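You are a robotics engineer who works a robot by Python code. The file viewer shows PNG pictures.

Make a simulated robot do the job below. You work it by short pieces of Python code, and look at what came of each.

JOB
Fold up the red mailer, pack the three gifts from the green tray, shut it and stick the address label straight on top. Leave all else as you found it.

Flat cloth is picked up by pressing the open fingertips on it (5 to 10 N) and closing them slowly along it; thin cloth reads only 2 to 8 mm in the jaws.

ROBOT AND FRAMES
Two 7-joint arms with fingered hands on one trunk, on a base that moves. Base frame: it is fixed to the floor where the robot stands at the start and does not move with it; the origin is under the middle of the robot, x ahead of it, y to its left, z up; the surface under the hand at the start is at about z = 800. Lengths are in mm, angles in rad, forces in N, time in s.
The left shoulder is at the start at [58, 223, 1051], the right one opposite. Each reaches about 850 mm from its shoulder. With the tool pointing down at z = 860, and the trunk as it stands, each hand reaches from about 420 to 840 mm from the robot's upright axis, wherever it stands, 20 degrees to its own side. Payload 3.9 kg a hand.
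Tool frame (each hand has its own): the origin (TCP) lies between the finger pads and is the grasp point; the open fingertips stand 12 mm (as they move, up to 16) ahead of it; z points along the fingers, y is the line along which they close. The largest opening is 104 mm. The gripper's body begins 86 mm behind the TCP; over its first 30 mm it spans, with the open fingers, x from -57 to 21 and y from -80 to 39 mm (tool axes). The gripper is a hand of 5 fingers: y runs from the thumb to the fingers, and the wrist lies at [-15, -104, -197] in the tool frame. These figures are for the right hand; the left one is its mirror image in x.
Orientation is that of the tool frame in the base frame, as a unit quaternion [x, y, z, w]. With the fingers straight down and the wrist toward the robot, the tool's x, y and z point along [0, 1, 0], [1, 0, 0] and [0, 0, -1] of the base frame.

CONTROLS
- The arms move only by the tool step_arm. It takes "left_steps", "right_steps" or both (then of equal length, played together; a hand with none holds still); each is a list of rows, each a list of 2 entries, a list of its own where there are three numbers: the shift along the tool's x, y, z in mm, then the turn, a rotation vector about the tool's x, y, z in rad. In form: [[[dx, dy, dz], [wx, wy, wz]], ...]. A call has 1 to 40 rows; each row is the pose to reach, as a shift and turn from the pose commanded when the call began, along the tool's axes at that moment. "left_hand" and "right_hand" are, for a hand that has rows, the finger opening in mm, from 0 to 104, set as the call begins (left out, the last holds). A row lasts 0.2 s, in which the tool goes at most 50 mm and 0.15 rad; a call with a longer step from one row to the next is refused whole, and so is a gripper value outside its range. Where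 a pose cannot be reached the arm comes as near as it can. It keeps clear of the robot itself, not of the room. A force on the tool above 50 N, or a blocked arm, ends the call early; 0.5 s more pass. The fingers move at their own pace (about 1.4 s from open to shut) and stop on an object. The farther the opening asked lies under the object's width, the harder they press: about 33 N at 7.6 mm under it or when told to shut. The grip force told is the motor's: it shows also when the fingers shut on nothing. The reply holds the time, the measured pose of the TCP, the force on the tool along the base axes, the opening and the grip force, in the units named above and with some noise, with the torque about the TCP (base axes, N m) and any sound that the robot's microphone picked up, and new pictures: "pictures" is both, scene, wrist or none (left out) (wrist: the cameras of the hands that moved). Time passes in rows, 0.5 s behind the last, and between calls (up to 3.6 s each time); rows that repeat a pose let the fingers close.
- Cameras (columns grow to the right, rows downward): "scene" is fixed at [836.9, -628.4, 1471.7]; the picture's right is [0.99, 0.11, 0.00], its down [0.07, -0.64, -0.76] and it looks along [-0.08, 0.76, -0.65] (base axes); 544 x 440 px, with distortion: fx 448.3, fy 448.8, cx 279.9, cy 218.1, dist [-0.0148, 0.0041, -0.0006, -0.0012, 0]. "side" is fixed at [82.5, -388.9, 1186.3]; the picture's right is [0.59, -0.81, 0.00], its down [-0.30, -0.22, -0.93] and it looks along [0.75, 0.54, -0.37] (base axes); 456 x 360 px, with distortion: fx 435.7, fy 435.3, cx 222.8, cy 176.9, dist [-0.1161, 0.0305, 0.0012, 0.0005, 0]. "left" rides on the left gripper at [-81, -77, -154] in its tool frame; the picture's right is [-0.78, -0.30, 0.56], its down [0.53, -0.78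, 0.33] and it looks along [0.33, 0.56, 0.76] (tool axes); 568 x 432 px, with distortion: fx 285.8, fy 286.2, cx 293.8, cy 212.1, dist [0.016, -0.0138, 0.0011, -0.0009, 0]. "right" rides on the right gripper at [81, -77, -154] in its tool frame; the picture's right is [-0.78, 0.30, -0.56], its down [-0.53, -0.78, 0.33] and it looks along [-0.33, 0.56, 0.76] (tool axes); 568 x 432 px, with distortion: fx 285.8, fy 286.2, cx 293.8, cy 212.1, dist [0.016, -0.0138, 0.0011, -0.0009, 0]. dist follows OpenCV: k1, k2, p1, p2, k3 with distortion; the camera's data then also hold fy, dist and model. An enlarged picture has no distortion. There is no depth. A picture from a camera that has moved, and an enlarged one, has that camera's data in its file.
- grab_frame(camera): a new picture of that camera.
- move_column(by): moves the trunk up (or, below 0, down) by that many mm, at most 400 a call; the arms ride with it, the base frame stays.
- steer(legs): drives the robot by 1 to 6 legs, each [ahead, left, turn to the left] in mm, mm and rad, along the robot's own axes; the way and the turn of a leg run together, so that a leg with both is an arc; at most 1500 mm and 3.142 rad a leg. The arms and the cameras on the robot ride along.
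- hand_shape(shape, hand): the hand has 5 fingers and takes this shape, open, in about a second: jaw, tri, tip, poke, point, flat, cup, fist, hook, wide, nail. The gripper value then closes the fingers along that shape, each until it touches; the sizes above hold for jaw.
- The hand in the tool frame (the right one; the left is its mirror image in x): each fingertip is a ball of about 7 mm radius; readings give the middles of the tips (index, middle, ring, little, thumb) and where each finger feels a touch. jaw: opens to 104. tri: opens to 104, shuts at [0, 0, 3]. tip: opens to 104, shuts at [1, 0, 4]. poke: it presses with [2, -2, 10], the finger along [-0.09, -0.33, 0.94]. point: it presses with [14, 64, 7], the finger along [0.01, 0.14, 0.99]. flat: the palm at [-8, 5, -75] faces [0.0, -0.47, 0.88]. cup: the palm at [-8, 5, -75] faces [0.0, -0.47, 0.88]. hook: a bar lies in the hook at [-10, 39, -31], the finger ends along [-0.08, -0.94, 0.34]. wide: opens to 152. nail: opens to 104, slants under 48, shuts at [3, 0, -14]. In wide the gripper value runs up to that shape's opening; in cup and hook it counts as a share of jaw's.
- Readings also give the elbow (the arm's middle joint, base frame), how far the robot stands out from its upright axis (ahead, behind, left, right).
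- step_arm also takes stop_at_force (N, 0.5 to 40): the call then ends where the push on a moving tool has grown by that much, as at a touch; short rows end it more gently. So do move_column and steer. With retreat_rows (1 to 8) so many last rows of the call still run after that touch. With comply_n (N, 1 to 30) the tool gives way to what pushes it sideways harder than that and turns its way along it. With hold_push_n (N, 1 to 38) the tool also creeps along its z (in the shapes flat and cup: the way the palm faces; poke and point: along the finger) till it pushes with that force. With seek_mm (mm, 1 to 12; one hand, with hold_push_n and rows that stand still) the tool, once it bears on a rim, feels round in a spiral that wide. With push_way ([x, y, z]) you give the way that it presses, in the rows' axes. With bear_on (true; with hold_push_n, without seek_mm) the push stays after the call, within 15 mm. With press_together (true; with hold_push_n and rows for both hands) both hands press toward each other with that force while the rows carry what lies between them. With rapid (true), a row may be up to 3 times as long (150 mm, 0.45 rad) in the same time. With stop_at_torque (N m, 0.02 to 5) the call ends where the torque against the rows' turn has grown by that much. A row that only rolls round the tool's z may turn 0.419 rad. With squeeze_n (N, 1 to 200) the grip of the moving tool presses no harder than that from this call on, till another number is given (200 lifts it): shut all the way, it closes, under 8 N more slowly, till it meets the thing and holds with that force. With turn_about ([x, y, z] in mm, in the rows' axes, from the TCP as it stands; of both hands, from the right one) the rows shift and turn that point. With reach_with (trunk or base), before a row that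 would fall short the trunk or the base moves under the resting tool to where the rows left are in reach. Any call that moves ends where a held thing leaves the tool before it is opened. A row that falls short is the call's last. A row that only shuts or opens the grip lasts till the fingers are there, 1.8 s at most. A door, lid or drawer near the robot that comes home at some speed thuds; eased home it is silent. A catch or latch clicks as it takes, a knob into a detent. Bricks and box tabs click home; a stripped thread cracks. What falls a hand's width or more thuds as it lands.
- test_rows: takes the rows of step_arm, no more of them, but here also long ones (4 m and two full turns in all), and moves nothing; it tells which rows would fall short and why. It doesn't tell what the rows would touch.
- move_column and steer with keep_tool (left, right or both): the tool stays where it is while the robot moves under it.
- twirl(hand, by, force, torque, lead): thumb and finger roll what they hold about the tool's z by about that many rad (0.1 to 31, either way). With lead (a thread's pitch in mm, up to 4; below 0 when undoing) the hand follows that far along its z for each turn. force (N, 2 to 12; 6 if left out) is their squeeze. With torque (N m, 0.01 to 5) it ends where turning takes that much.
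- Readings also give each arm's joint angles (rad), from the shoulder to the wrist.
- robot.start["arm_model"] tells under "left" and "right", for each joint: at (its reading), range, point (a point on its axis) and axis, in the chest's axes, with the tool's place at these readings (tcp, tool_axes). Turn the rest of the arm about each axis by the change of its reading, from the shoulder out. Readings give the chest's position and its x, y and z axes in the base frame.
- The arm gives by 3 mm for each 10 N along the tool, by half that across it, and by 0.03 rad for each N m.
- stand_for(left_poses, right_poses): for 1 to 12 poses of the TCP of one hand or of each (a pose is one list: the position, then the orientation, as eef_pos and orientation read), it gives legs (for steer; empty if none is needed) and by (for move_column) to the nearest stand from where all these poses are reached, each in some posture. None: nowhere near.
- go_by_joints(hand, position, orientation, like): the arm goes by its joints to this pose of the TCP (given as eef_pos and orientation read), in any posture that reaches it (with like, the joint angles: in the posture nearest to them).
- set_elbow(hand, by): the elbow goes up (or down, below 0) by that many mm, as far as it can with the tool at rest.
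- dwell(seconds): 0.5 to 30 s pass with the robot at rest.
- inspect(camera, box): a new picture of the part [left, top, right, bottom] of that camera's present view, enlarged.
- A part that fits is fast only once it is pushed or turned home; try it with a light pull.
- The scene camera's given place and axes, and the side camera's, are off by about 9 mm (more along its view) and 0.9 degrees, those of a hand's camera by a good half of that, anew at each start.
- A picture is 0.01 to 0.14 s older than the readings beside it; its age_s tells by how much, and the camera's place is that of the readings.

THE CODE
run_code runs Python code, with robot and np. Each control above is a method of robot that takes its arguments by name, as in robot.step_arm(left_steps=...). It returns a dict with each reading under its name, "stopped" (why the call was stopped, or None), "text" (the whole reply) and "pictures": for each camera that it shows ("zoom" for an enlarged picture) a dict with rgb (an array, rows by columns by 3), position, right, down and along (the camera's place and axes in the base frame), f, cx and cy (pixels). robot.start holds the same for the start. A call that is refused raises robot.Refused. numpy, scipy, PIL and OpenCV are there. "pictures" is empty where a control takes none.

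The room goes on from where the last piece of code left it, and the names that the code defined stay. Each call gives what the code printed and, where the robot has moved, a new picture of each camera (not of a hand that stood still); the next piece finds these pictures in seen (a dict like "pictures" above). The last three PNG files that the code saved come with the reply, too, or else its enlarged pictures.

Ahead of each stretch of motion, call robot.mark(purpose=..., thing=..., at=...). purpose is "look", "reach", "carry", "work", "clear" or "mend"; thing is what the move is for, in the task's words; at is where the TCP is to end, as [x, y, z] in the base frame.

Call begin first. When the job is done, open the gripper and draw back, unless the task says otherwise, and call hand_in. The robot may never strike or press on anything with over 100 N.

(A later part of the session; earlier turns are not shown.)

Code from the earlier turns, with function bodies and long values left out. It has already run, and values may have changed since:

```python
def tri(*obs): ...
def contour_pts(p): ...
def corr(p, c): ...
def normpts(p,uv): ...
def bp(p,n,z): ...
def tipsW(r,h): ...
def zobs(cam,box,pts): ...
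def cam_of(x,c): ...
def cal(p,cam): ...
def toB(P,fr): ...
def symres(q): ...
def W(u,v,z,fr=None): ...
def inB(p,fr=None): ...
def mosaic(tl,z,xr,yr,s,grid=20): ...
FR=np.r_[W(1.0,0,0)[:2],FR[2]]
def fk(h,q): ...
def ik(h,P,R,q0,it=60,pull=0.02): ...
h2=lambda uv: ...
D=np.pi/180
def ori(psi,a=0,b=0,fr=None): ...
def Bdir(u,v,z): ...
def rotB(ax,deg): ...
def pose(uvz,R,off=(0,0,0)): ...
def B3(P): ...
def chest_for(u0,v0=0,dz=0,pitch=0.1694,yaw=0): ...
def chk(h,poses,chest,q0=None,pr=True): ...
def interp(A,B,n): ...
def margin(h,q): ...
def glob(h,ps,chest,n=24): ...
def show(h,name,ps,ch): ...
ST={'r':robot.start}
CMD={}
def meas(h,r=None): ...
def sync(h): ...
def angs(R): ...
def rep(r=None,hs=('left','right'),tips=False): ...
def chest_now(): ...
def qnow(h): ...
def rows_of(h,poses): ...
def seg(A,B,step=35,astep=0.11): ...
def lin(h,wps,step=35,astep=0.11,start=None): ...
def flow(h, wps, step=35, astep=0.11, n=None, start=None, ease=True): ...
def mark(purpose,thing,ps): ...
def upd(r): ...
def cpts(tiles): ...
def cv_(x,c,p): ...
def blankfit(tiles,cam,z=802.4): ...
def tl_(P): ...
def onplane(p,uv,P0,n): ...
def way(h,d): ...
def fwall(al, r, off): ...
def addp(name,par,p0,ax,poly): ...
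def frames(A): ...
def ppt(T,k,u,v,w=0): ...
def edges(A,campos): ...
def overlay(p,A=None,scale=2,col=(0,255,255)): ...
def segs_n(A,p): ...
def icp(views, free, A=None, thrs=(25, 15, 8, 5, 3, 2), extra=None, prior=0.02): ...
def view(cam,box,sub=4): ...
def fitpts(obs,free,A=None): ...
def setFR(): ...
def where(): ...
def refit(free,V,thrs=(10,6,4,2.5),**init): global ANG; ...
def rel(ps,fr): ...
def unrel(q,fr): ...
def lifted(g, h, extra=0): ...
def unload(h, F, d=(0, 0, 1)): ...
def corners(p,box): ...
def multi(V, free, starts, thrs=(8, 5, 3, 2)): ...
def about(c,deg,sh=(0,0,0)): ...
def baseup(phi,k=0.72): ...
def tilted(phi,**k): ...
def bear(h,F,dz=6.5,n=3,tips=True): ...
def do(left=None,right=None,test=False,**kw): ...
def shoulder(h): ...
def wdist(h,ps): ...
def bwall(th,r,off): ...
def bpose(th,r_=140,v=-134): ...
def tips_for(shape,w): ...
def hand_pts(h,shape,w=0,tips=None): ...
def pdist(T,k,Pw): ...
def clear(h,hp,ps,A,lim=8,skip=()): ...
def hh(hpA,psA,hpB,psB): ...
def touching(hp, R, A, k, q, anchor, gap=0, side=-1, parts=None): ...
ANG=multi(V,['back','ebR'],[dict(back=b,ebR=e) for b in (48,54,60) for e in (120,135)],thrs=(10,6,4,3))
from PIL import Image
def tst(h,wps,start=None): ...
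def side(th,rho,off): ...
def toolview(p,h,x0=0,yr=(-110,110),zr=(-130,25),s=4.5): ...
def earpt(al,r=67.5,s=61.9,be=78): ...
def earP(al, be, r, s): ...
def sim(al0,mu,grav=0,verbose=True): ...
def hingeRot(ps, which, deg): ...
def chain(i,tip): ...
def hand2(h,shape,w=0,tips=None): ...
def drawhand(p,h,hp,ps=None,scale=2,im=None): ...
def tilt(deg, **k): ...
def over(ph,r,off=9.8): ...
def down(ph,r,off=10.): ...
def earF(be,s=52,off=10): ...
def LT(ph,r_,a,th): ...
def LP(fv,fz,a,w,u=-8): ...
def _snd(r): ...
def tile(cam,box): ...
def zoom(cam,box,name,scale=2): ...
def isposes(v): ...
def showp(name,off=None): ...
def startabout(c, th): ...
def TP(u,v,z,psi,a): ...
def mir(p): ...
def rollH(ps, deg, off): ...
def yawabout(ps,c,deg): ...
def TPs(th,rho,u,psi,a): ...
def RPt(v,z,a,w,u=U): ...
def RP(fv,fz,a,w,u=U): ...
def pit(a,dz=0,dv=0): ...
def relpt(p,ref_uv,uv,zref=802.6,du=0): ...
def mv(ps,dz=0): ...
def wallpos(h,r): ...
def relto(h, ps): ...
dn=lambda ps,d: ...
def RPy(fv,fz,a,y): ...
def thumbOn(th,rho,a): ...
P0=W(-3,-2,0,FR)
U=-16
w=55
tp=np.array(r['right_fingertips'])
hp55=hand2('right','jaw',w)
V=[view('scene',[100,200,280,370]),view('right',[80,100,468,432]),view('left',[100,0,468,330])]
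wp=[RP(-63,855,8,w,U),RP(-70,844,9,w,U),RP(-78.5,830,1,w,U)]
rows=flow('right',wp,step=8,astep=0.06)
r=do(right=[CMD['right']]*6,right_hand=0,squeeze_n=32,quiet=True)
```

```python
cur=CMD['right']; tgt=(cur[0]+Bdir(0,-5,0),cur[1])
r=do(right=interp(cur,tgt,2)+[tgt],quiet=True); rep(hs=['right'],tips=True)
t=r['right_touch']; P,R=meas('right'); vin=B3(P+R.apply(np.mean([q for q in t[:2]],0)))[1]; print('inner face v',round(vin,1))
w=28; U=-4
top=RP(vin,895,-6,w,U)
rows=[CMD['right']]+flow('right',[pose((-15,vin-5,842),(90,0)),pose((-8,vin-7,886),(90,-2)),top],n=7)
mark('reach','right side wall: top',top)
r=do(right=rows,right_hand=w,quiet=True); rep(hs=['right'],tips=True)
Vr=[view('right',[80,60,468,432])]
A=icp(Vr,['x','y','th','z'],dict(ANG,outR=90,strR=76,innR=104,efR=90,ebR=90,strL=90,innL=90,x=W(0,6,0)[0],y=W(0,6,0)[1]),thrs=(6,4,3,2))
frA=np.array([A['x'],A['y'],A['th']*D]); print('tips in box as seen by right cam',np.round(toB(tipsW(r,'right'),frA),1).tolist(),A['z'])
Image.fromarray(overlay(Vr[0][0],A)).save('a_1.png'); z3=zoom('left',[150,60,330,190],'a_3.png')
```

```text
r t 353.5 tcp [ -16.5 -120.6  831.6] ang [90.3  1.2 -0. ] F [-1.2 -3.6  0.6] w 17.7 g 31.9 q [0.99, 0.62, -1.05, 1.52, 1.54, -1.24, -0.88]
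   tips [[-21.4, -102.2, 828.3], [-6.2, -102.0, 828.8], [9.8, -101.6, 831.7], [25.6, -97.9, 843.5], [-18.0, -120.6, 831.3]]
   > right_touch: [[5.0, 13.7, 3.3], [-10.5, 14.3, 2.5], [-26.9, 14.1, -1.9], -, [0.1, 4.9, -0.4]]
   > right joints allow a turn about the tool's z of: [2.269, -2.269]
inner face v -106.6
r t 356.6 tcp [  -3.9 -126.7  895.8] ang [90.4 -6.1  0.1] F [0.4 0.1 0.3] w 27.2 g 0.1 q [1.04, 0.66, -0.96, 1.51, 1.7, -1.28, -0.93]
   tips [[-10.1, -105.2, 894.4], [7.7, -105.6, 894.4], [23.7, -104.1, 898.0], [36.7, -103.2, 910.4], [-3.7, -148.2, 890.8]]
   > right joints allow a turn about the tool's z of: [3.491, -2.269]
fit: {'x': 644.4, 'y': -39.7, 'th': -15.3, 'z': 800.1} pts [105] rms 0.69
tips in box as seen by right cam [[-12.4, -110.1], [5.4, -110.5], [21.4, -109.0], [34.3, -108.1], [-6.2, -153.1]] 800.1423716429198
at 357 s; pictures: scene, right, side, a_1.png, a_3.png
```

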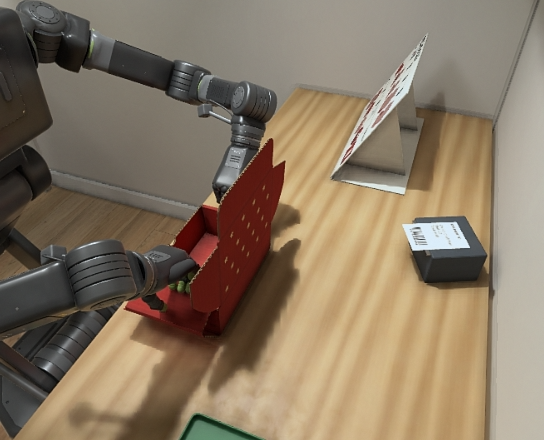

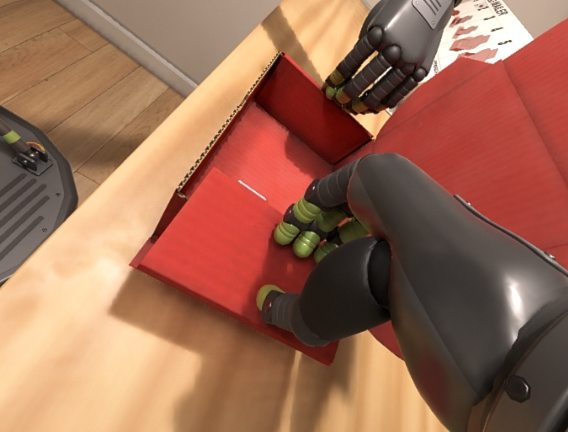

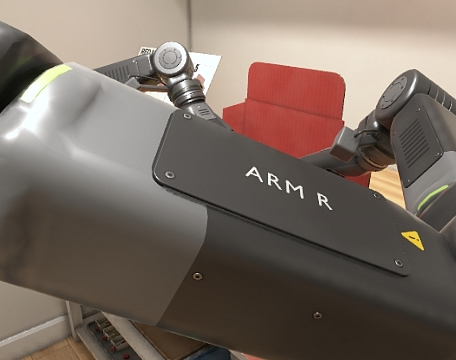

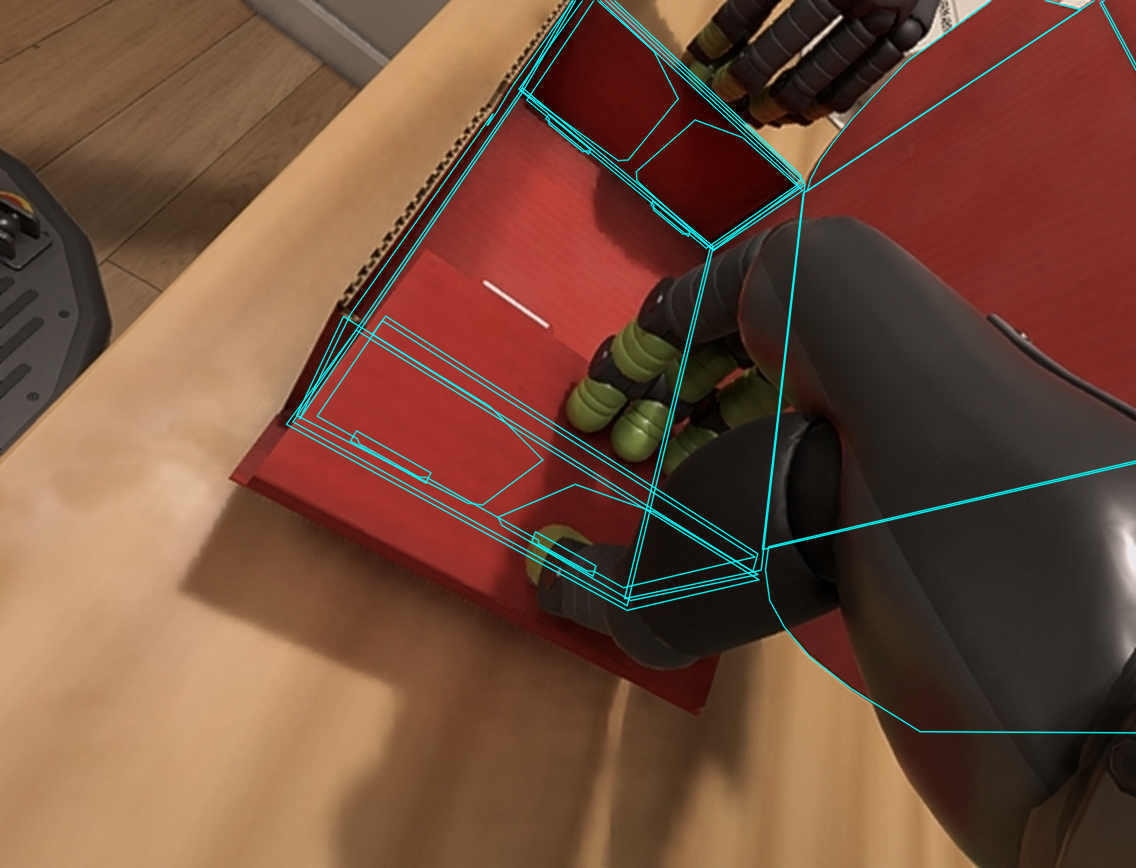

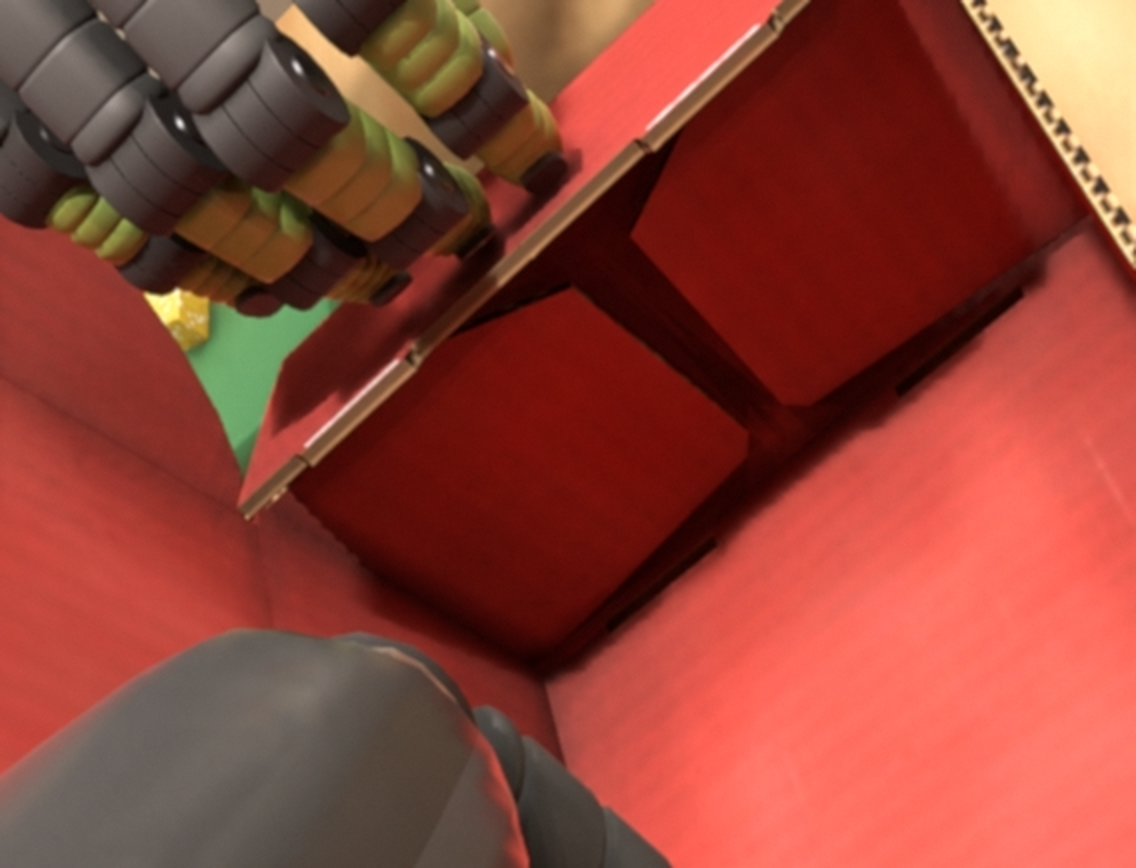

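```python
V=[view('scene',[100,130,300,370]),view('right',[80,0,568,432]),view('left',[0,0,468,330]),view('side',[200,40,420,200])]
P0=W(1,6,0,FR)
refit(['x','y','th','outR','strR','innR','front','back'],V,thrs=(8,5,3,2),x=P0[0],y=P0[1],efR=83,ebR=83,outR=56,strR=40,innR=72)
rep(tips=True)
U=-8; w=55
rows=flow('right',[RP(-106,902,-10,w,U),RP(-110,902,-18,w,U)],n=5)
wp=[RP(-114,897,-32,w,U),thumbOn(59,68,-36),thumbOn(70,67,-23),thumbOn(82,66,-9),thumbOn(90,66,1),RP(-63,855,8,w,U),RP(-70,844,9,w,U),RP(-82,830,1,w,U)]
rows2=flow('right',wp,step=10,astep=0.07,start=rows[-1])
for q in rows+rows2[::2]: print(np.round(B3(q[0]+q[1].apply([0,-w/2-8,2.7]))),np.round(B3(q[0]+q[1].apply([-11,w/2+7.3,4.2]))),angs(q[1]),clear('right',hp55,q,ANG,lim=8,skip=('innR','efR','ebR')))
Image.fromarray(overlay(V[1][0])).save('a_1.png')
```

```text
fit: {'x': 644.2, 'y': -38.9, 'th': -15.8, 'outR': 54.9, 'strR': 29.6, 'innR': 85.1, 'front': 83.3, 'back': 88.0} pts [66, 203, 251, 111] rms 0.82
blank in start frame [-6.3 18.5] turn -0.9
l t 356.6 tcp [-11.2 115.8 886.4] ang [-89.1  -0.3   0.4] F [-1.8  0.3 24.4] w 0.0 g 32.2 q [0.98, 0.63, -0.85, 1.53, 1.55, -1.42, -0.9]
   tips [[-16.9, 119.1, 885.8], [-1.1, 117.4, 885.4], [16.4, 111.9, 885.0], [30.9, 111.5, 899.4], [-10.5, 106.6, 889.0]]
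r t 356.6 tcp [  -4.6 -132.3  895.8] ang [90.9 -6.1  0.1] F [0.4 0.1 0.3] w 27.2 g 0.1 q [1.04, 0.66, -0.96, 1.51, 1.7, -1.28, -0.93]
   tips [[-10.9, -110.9, 894.4], [6.9, -111.1, 894.4], [22.9, -109.5, 898.0], [35.8, -108.5, 910.4], [-4.3, -153.9, 890.8]]
   > right joints allow a turn about the tool's z of: [3.491, -2.269]
[  -6. -172.  891.] [   4. -102.  899.] [90.3 -7.7 -0. ] []
[  -8. -176.  891.] [   3. -107.  903.] [ 90.  -11.1   0. ] []
[  -8. -177.  887.] [   3. -109.  904.] [ 90.  -14.6  -0. ] []
[  -8. -177.  884.] [   3. -110.  903.] [ 90. -17.   0.] []
[  -8. -177.  882.] [   3. -110.  902.] [ 90. -18.   0.] []
[  -8. -177.  879.] [   3. -111.  902.] [ 90.  -19.9   0. ] ['strR-thumb 7(-7,-213,out)']
[  -8. -176.  868.] [   3. -113.  899.] [ 90.  -27.3   0. ] ['outR-thumb 3(-8,-207,out)', 'strR-thumb 2(-8,-202,out)']
[  -8. -168.  856.] [   3. -110.  895.] [ 90.  -34.5   0. ] ['outR-thumb -2(-8,-199,out)', 'strR-thumb -2(-8,-195,out)']
[  -8. -158.  857.] [  3. -97. 891.] [ 90.  -30.2   0. ] ['outR-thumb -8(-8,-188,in)', 'strR-thumb -9(-9,-201,in)']
[  -8. -152.  861.] [  3. -87. 887.] [ 90.  -22.7   0. ] ['outR-thumb -1(-8,-187,in)', 'strR-thumb -1(-9,-204,in)']
[  -8. -145.  864.] [  3. -77. 881.] [ 90.  -15.2   0. ] ['outR-thumb 6(-8,-186,in)', 'strR-thumb 8(-9,-207,in)']
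[  -8. -138.  866.] [  3. -68. 874.] [90.  -7.7  0. ] []
[  -8. -131.  867.] [  3. -60. 866.] [90.  -0.3  0. ] []
[  -8. -132.  867.] [  3. -62. 856.] [90.   7.2  0. ] []
[  -8. -142.  852.] [  3. -72. 841.] [90.   7.5  0. ] ['outR-thumb 3(-8,-174,in)']
[  -8. -151.  836.] [  3. -80. 832.] [90.  2.  0.] ['outR-thumb -9(-8,-170,out)', 'strR-thumb 5(-10,-191,in)']
at 357 s; pictures: a_1.png
```

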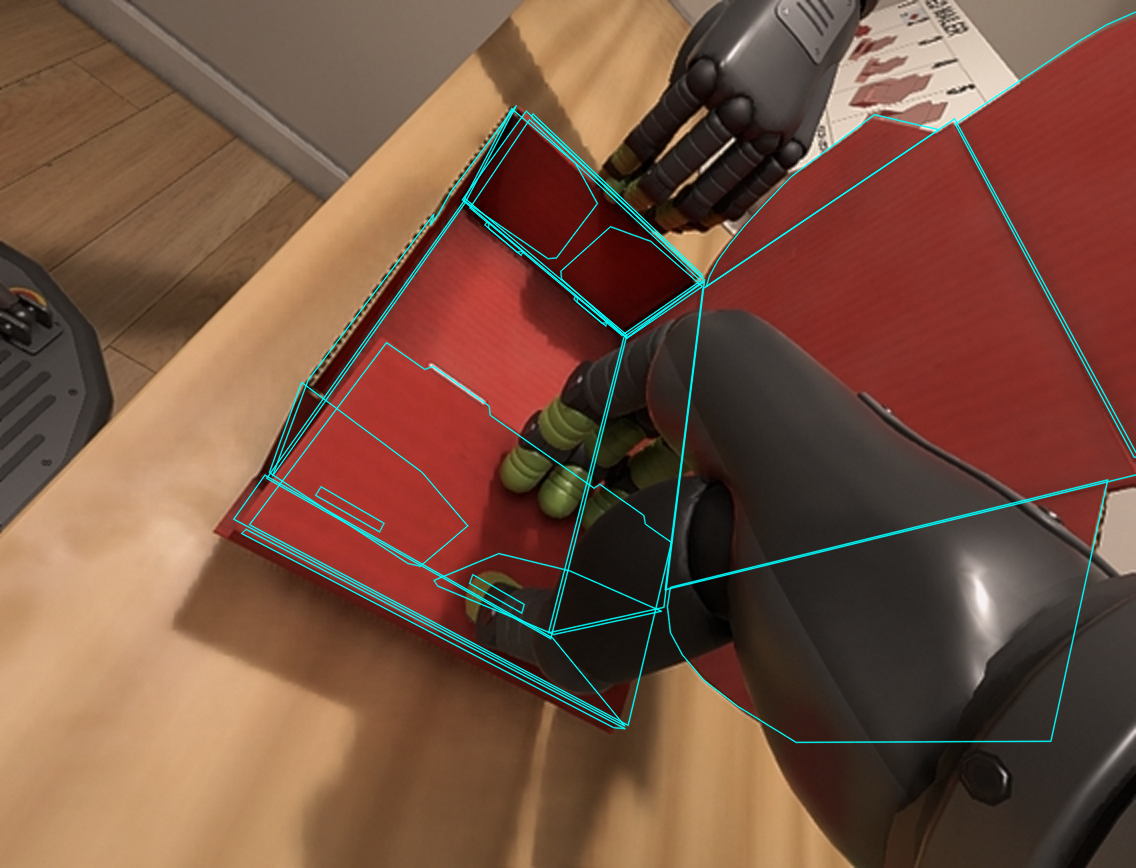

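```python
rows=flow('right',[RP(-110,903,-10,w,U),RP(-114,902,-17,w,U)],n=5)
mark('mend','right side wall: fold up again',rows[-1])
r=do(right=rows,right_hand=w,quiet=True); rep(hs=['right'],tips=True)
tp=np.array(r['right_fingertips'])
assert abs(r['right_gripper_width']-w)<4 and tp[4,1]<-30 and not r['stopped']
wp=[RP(-117,897,-32,w,U),thumbOn(56,68,-39),thumbOn(70,67,-23),thumbOn(82,66,-9),thumbOn(90,66,1),RP(-63,855,8,w,U),RP(-70,844,9,w,U),RP(-81,830,1,w,U)]
rows2=flow('right',wp,step=11,astep=0.07)
r=do(right=rows2,quiet=True); rep(hs=['right'],tips=True)
assert not r['stopped'] and np.linalg.norm(r['right_force'])<6 and r['right_touch'][1]!='-'
r=do(right=[CMD['right']]*5,right_hand=0,squeeze_n=32,quiet=True); rep(hs=['right'],tips=True)
z3=zoom('left',[150,60,330,190],'a_3.png')
```

```text
r t 357.9 tcp [  -8.4 -148.7  894.7] ang [ 90.4 -17.4  -0.1] F [-0.1  0.4 -0.4] w 54.9 g 0.0 q [0.92, 0.72, -0.84, 1.48, 1.87, -1.24, -1.1]
   tips [[-14.5, -116.3, 900.5], [2.2, -114.0, 901.4], [18.5, -115.1, 905.3], [33.3, -116.4, 917.0], [-8.0, -182.3, 880.8]]
   > right joints allow a turn about the tool's z of: [3.491, -2.094]
r t 363.0 tcp [  -8.3 -113.8  833.8] ang [90.2  1.1  0.1] F [0.8 0.4 1.1] w 55.3 g 0.1 q [1.03, 0.59, -1.09, 1.47, 1.55, -1.22, -0.88]
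   tips [[-14.1, -78.7, 828.3], [1.7, -78.7, 830.0], [18.7, -78.6, 833.2], [33.6, -76.1, 844.6], [-7.9, -150.0, 831.3]]
   > right_touch: [[5.9, 29.2, 6.5], -, -, -, -]
   > right joints allow a turn about the tool's z of: [2.269, -2.269]
r t 366.4 tcp [  -6.6 -122.3  831. ] ang [90.1  1.5  0.3] F [ -0.2 -14.3  -0.3] w 18.9 g 32.4 q [1.03, 0.6, -1.09, 1.47, 1.55, -1.22, -0.88]
   tips [[-12.2, -104.8, 828.5], [5.0, -102.4, 828.5], [20.3, -101.4, 830.9], [35.2, -95.2, 842.5], [-7.1, -122.3, 830.8]]
   > left_mean force: [-0.89, 2.18, 23.31]
   > right_mean force: [-1.24, -4.35, 0.21]
   > right_touch: [[5.7, 14.4, 2.2], [-10.9, 13.6, 1.5], -, -, [1.6, 4.6, -0.9]]
   > right joints allow a turn about the tool's z of: [2.269, -2.269]
at 366 s; pictures: scene, right, side, a_3.png
```

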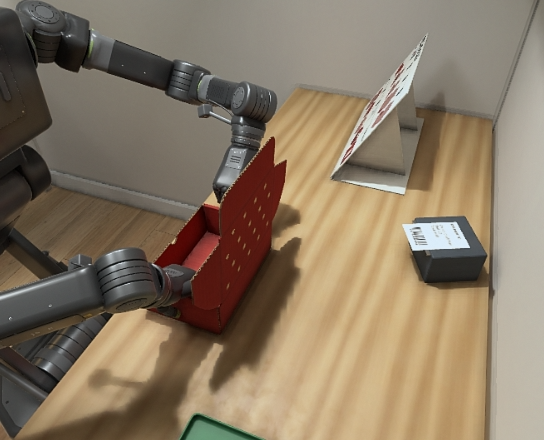

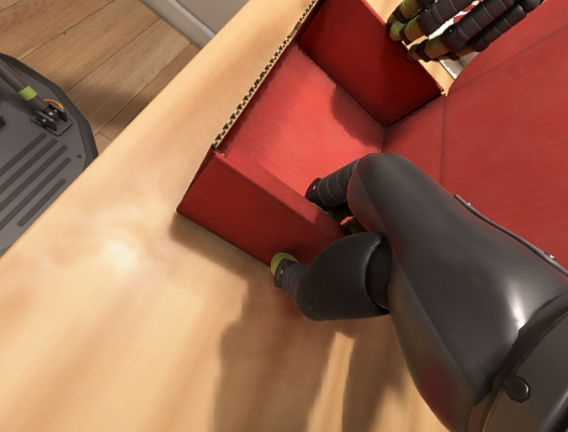

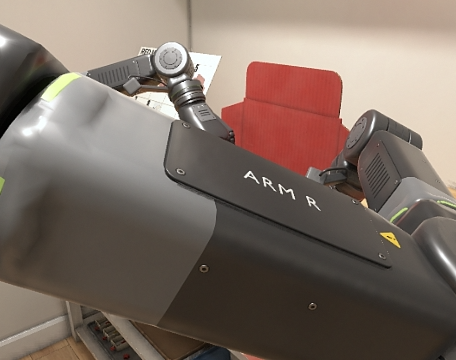

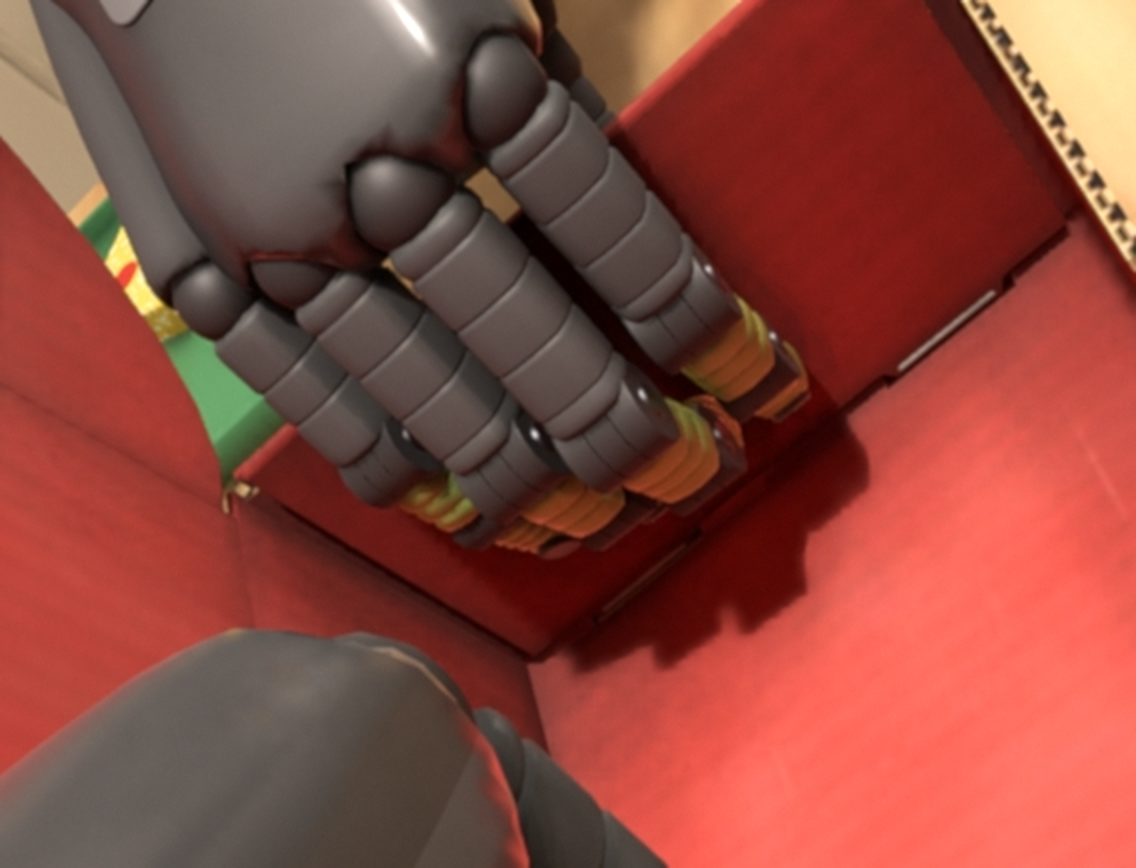

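```python
cur=CMD['right']; tgt=(cur[0]+Bdir(0,-7,-1.5),cur[1])
r=do(right=interp(cur,tgt,3)+[tgt],squeeze_n=8,quiet=True); rep(hs=['right'],tips=True)
PK=np.array([-2,-2,10.])
def pokeL(u,v,z,psi,a): return pose((u,v,z),(psi,a),PK)
hpR=hand2('right','jaw',tips=np.array(r['right_fingertips']))
pk=hand2('left','jaw',tips=np.array([[-2,-1,3.5],[11,0,-50],[25,-6,-56],[36,-8,-61],[-5,-25,-45]]))
for psi,a in ((0,-22),(-20,-22),(-35,-25),(15,-25),(0,-32)):
    ps=pokeL(-56,-110,880,psi,a); print(psi,a,wdist('left',ps),hh(pk,ps,hpR,meas('right')),robot.test_rows(left_steps=rows_of('left',[pokeL(-60,20,945,-45,-15),pokeL(-58,-100,900,psi,a),ps]))['text'].split('\n')[0])
```

```text
r t 367.5 tcp [  -6.8 -122.5  831. ] ang [90.4  1.2  0.2] F [-0.1 -1.9 -0.2] w 17.9 g 8.9 q [1.02, 0.6, -1.08, 1.47, 1.56, -1.22, -0.9]
   tips [[-13.1, -102.5, 827.0], [3.5, -100.9, 827.2], [20.4, -101.8, 831.1], [35.0, -97.2, 842.0], [-6.3, -124.2, 829.2]]
   > right_touch: [[5.6, 14.5, 2.9], -, -, -, [0.1, 4.2, 0.7]]
   > right joints allow a turn about the tool's z of: [2.269, -2.269]
0 -22 403 index-palm 11 every row is in reach
-20 -22 375 middle-palm 11 every row is in reach
-35 -25 368 middle-palm 11 every row is in reach
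15 -25 438 index-palm 13 every row is in reach
0 -32 401 index-palm 18 every row is in reach
at 368 s; pictures: scene, side
```

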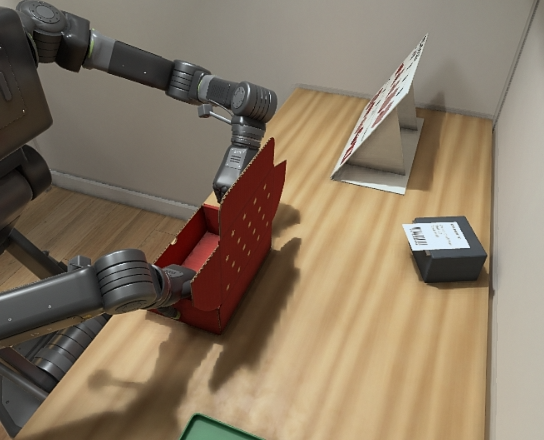

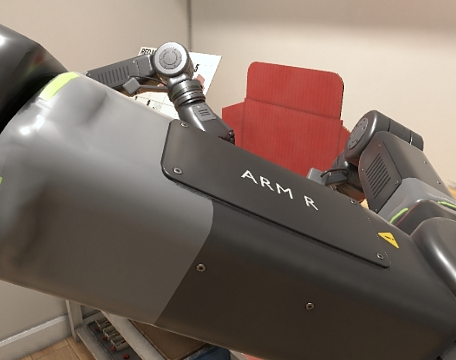

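```python
cur=CMD['left']
wait=pose((-75,10,965),(-40,-18))
rows=flow('left',[(cur[0]+[0,0,45],cur[1]),wait],step=36)
mark('reach','right side wall: top',wait)
r=do(left=rows,left_hand=104,quiet=True); rep(tips=True)
upd(robot.hand_shape(shape='poke',hand='left')); sync('left'); rep(hs=['left'],tips=True); print(ST['r']['left_fingertips'])
V=[view('scene',[100,130,300,370]),view('right',[80,0,568,432]),view('left',[0,0,568,432])]
A=multi(V,['x','y','th'],[dict(outR=90,strR=76,innR=104,efR=90,ebR=90,strL=90,innL=90,th=ANG['th']+d,x=W(0-d*2,4,0)[0],y=W(0-d*2,4,0)[1]) for d in (-8,-4,0,4)])
ANG.update(outR=90,strR=76,innR=104,efR=90,ebR=90,strL=90,innL=90)
refit(['x','y','th','front','back'],V,thrs=(5,3,2),x=A['x'],y=A['y'],th=A['th'])
for i,n in ((0,'a_1.png'),(1,'a_2.png'),(2,'a_3.png')): Image.fromarray(overlay(V[i][0])).save(n)
```

```text
l t 370.4 tcp [-74.2  12.3 951.5] ang [-39.9 -17.1  -0.5] F [ 0.7 -0.   0.2] w 98.1 g 0.0 q [0.74, 0.6, -0.8, 2.28, 0.63, -1.27, 0.49]
   tips [[-36.0, -27.8, 965.4], [-22.0, -16.7, 965.1], [-11.9, -2.9, 968.3], [-10.8, 13.0, 985.1], [-117.6, 48.5, 931.8]]
r t 370.4 tcp [  -7.  -120.5  830.5] ang [90.3  1.   0.2] F [-1.1 -0.   1.6] w 13.6 g 8.2 q [1.02, 0.6, -1.08, 1.47, 1.56, -1.22, -0.89]
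   tips [[-13.2, -100.5, 826.6], [4.0, -99.6, 827.5], [20.8, -98.9, 829.3], [34.9, -95.3, 841.6], [-6.2, -120.7, 828.5]]
   > right_touch: [[6.0, 14.9, 2.4], [-10.7, 14.9, 2.9], [-27.8, 14.7, 0.4], -, [0.7, 5.7, 0.7]]
   > left joints allow a turn about the tool's z of: [3.84, -0.873]
l t 372.1 tcp [-74.   12.6 951.4] ang [-39.9 -17.1  -0.5] F [-0.  -0.3  0.9] w 0.0 g 0.0 q [0.74, 0.6, -0.8, 2.28, 0.63, -1.27, 0.49]
   tips [[-70.6, 7.1, 948.9], [-81.1, 30.6, 992.7], [-73.9, 46.6, 999.2], [-69.0, 56.0, 1001.2], [-89.3, 10.9, 989.3]]
   > right_touch: [[6.5, 15.3, 2.8], [-10.6, 15.0, 3.0], [-27.7, 14.6, -0.8], -, [0.0, 4.6, 2.8]]
[[-2.0, 5.1, 4.2], [8.9, -4.1, -44.5], [25.8, -6.7, -52.3], [36.1, -8.3, -54.9], [-11.4, 1.0, -39.3]]
fit: {'x': 648.8, 'y': -35.5, 'th': -15.5, 'front': 85.3, 'back': 88.5} pts [25, 93, 192] rms 0.92
blank in start frame [-2.7 22.9] turn -0.6
at 372 s; pictures: scene, right, left, side, a_1.png, a_2.png, a_3.png
```

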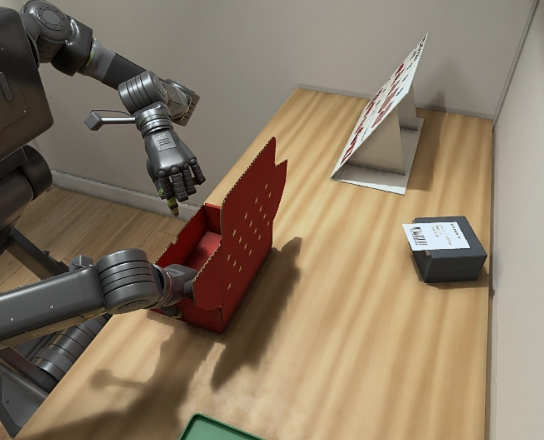

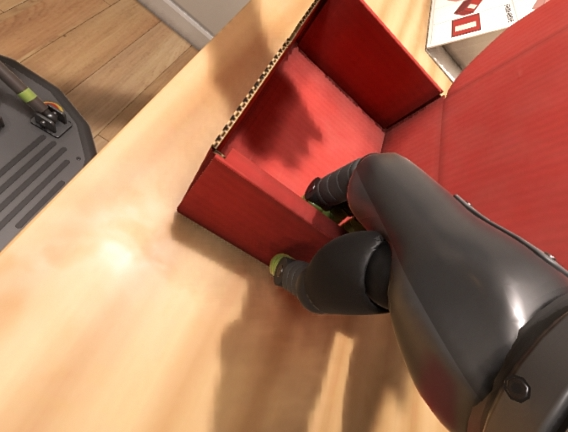

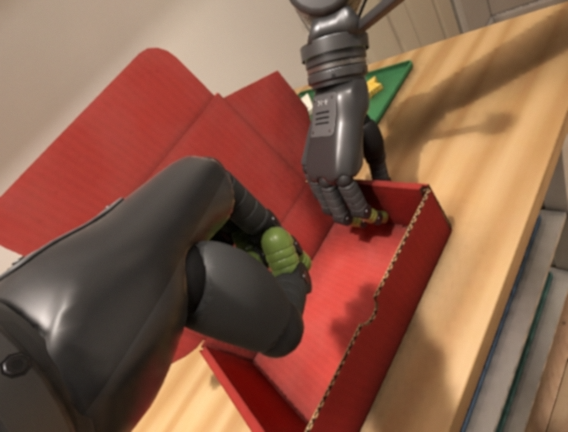

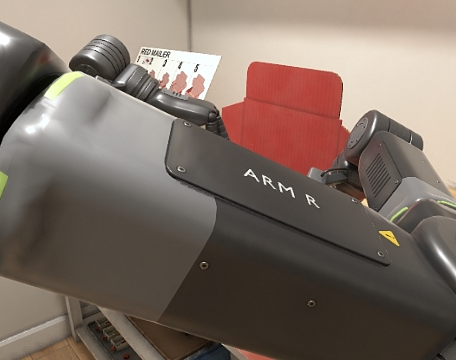

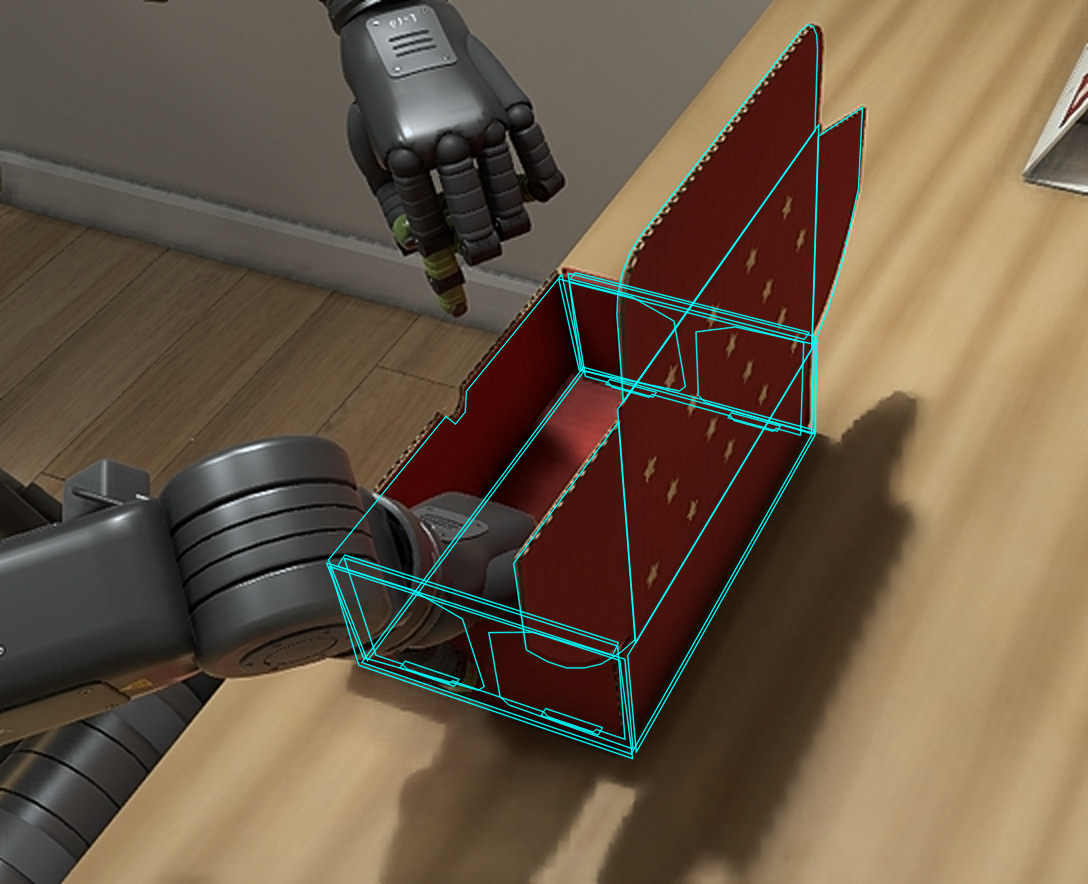

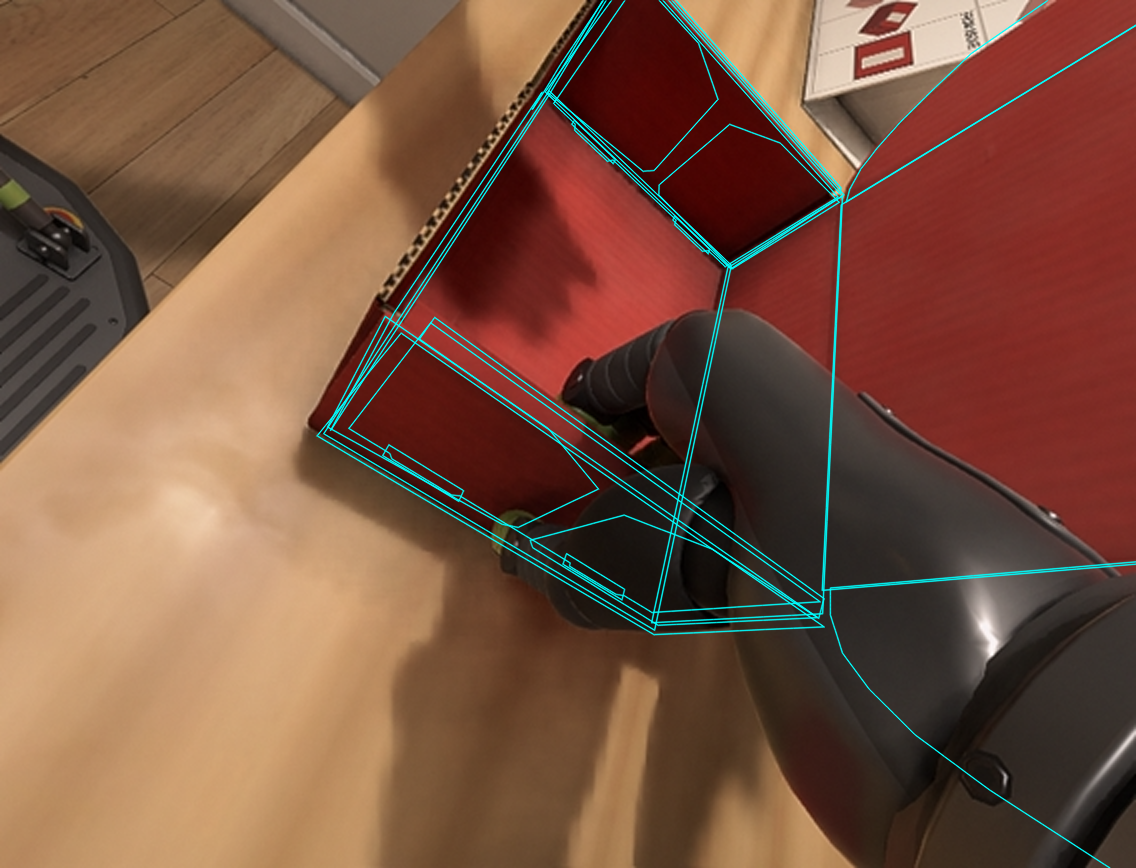

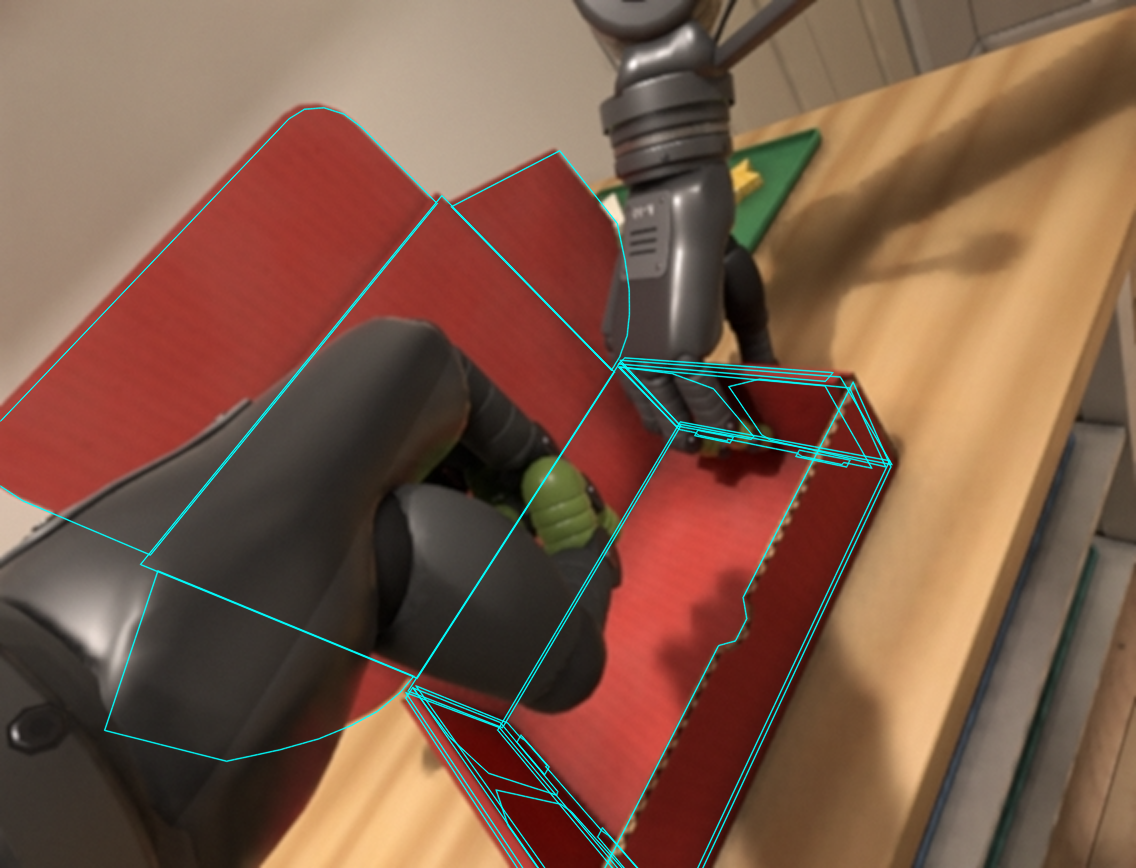

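```python
TIPP=np.array([-2,1,3.8])
def pokeC(u,v,z,psi=-10,a=-25): return pose((u,v,z),(psi,a),TIPP)
hov=pokeC(-60,-114,893)
rows=flow('left',[pokeC(-68,-70,925,-20,-23),hov],step=28)
pk=hand2('left','jaw',tips=np.array(ST['r']['left_fingertips']))
for q in rows: print(np.round(B3(q[0])),hh(pk,q,hpR,meas('right')),clear('left',pk,q,ANG,lim=8))
mark('reach','right side wall: top',hov)
r=do(left=rows,quiet=True); rep(tips=True); print(r['left_fingertips'])
z1=zoom('right',[190,110,310,230],'a_1.png'); z2=zoom('scene',[130,225,210,305],'a_2.png'); z3=zoom('left',[220,170,380,330],'a_3.png')
```

```text
[-77.  -1. 951.] index-index 91 []
[-75. -19. 947.] index-index 75 []
[-73. -38. 941.] index-palm 59 []
[-71. -56. 933.] index-palm 43 []
[-68. -76. 924.] index-palm 27 []
[-65. -94. 911.] index-palm 14 []
[ -63. -106.  901.] index-palm 10 []
[ -62. -112.  896.] index-palm 9 ['strR-index 8(-56,-206,out)', 'innR-index 8(-56,-186,in)']
l t 375.0 tcp [ -61.6 -111.1  894.9] ang [-10.3 -25.3   0.4] F [ 0.3  0.3 -0.6] w 0.0 g 0.1 q [0.6, 0.07, -1.14, 1.99, -0.36, -1.54, 0.96]
   tips [[-59.5, -114.8, 892.5], [-83.7, -98.2, 935.2], [-86.4, -82.3, 942.9], [-88.4, -69.3, 946.3], [-82.9, -113.3, 930.0]]
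r t 375.0 tcp [ -11.3 -126.4  830.8] ang [90.   0.8  0.2] F [ 0.6 -0.   0.3] w 13.3 g 8.0 q [1.02, 0.6, -1.08, 1.47, 1.56, -1.22, -0.89]
   tips [[-17.3, -106.1, 827.1], [-0.2, -105.5, 827.8], [16.5, -105.9, 830.8], [30.8, -101.4, 842.0], [-10.9, -126.0, 829.0]]
   > right_touch: [[5.0, 15.3, 3.9], [-10.9, 15.0, 3.7], [-27.2, 14.9, -0.8], -, [0.4, 6.2, 0.8]]
   > left joints allow a turn about the tool's z of: [4.712, -0.524]
[[-3.3, 1.4, 3.3], [9.1, -4.5, -46.7], [24.3, -6.2, -55.9], [36.8, -8.6, -60.7], [-5.7, -3.6, -40.6]]
at 375 s; pictures: scene, left, side, a_1.png, a_2.png, a_3.png
```

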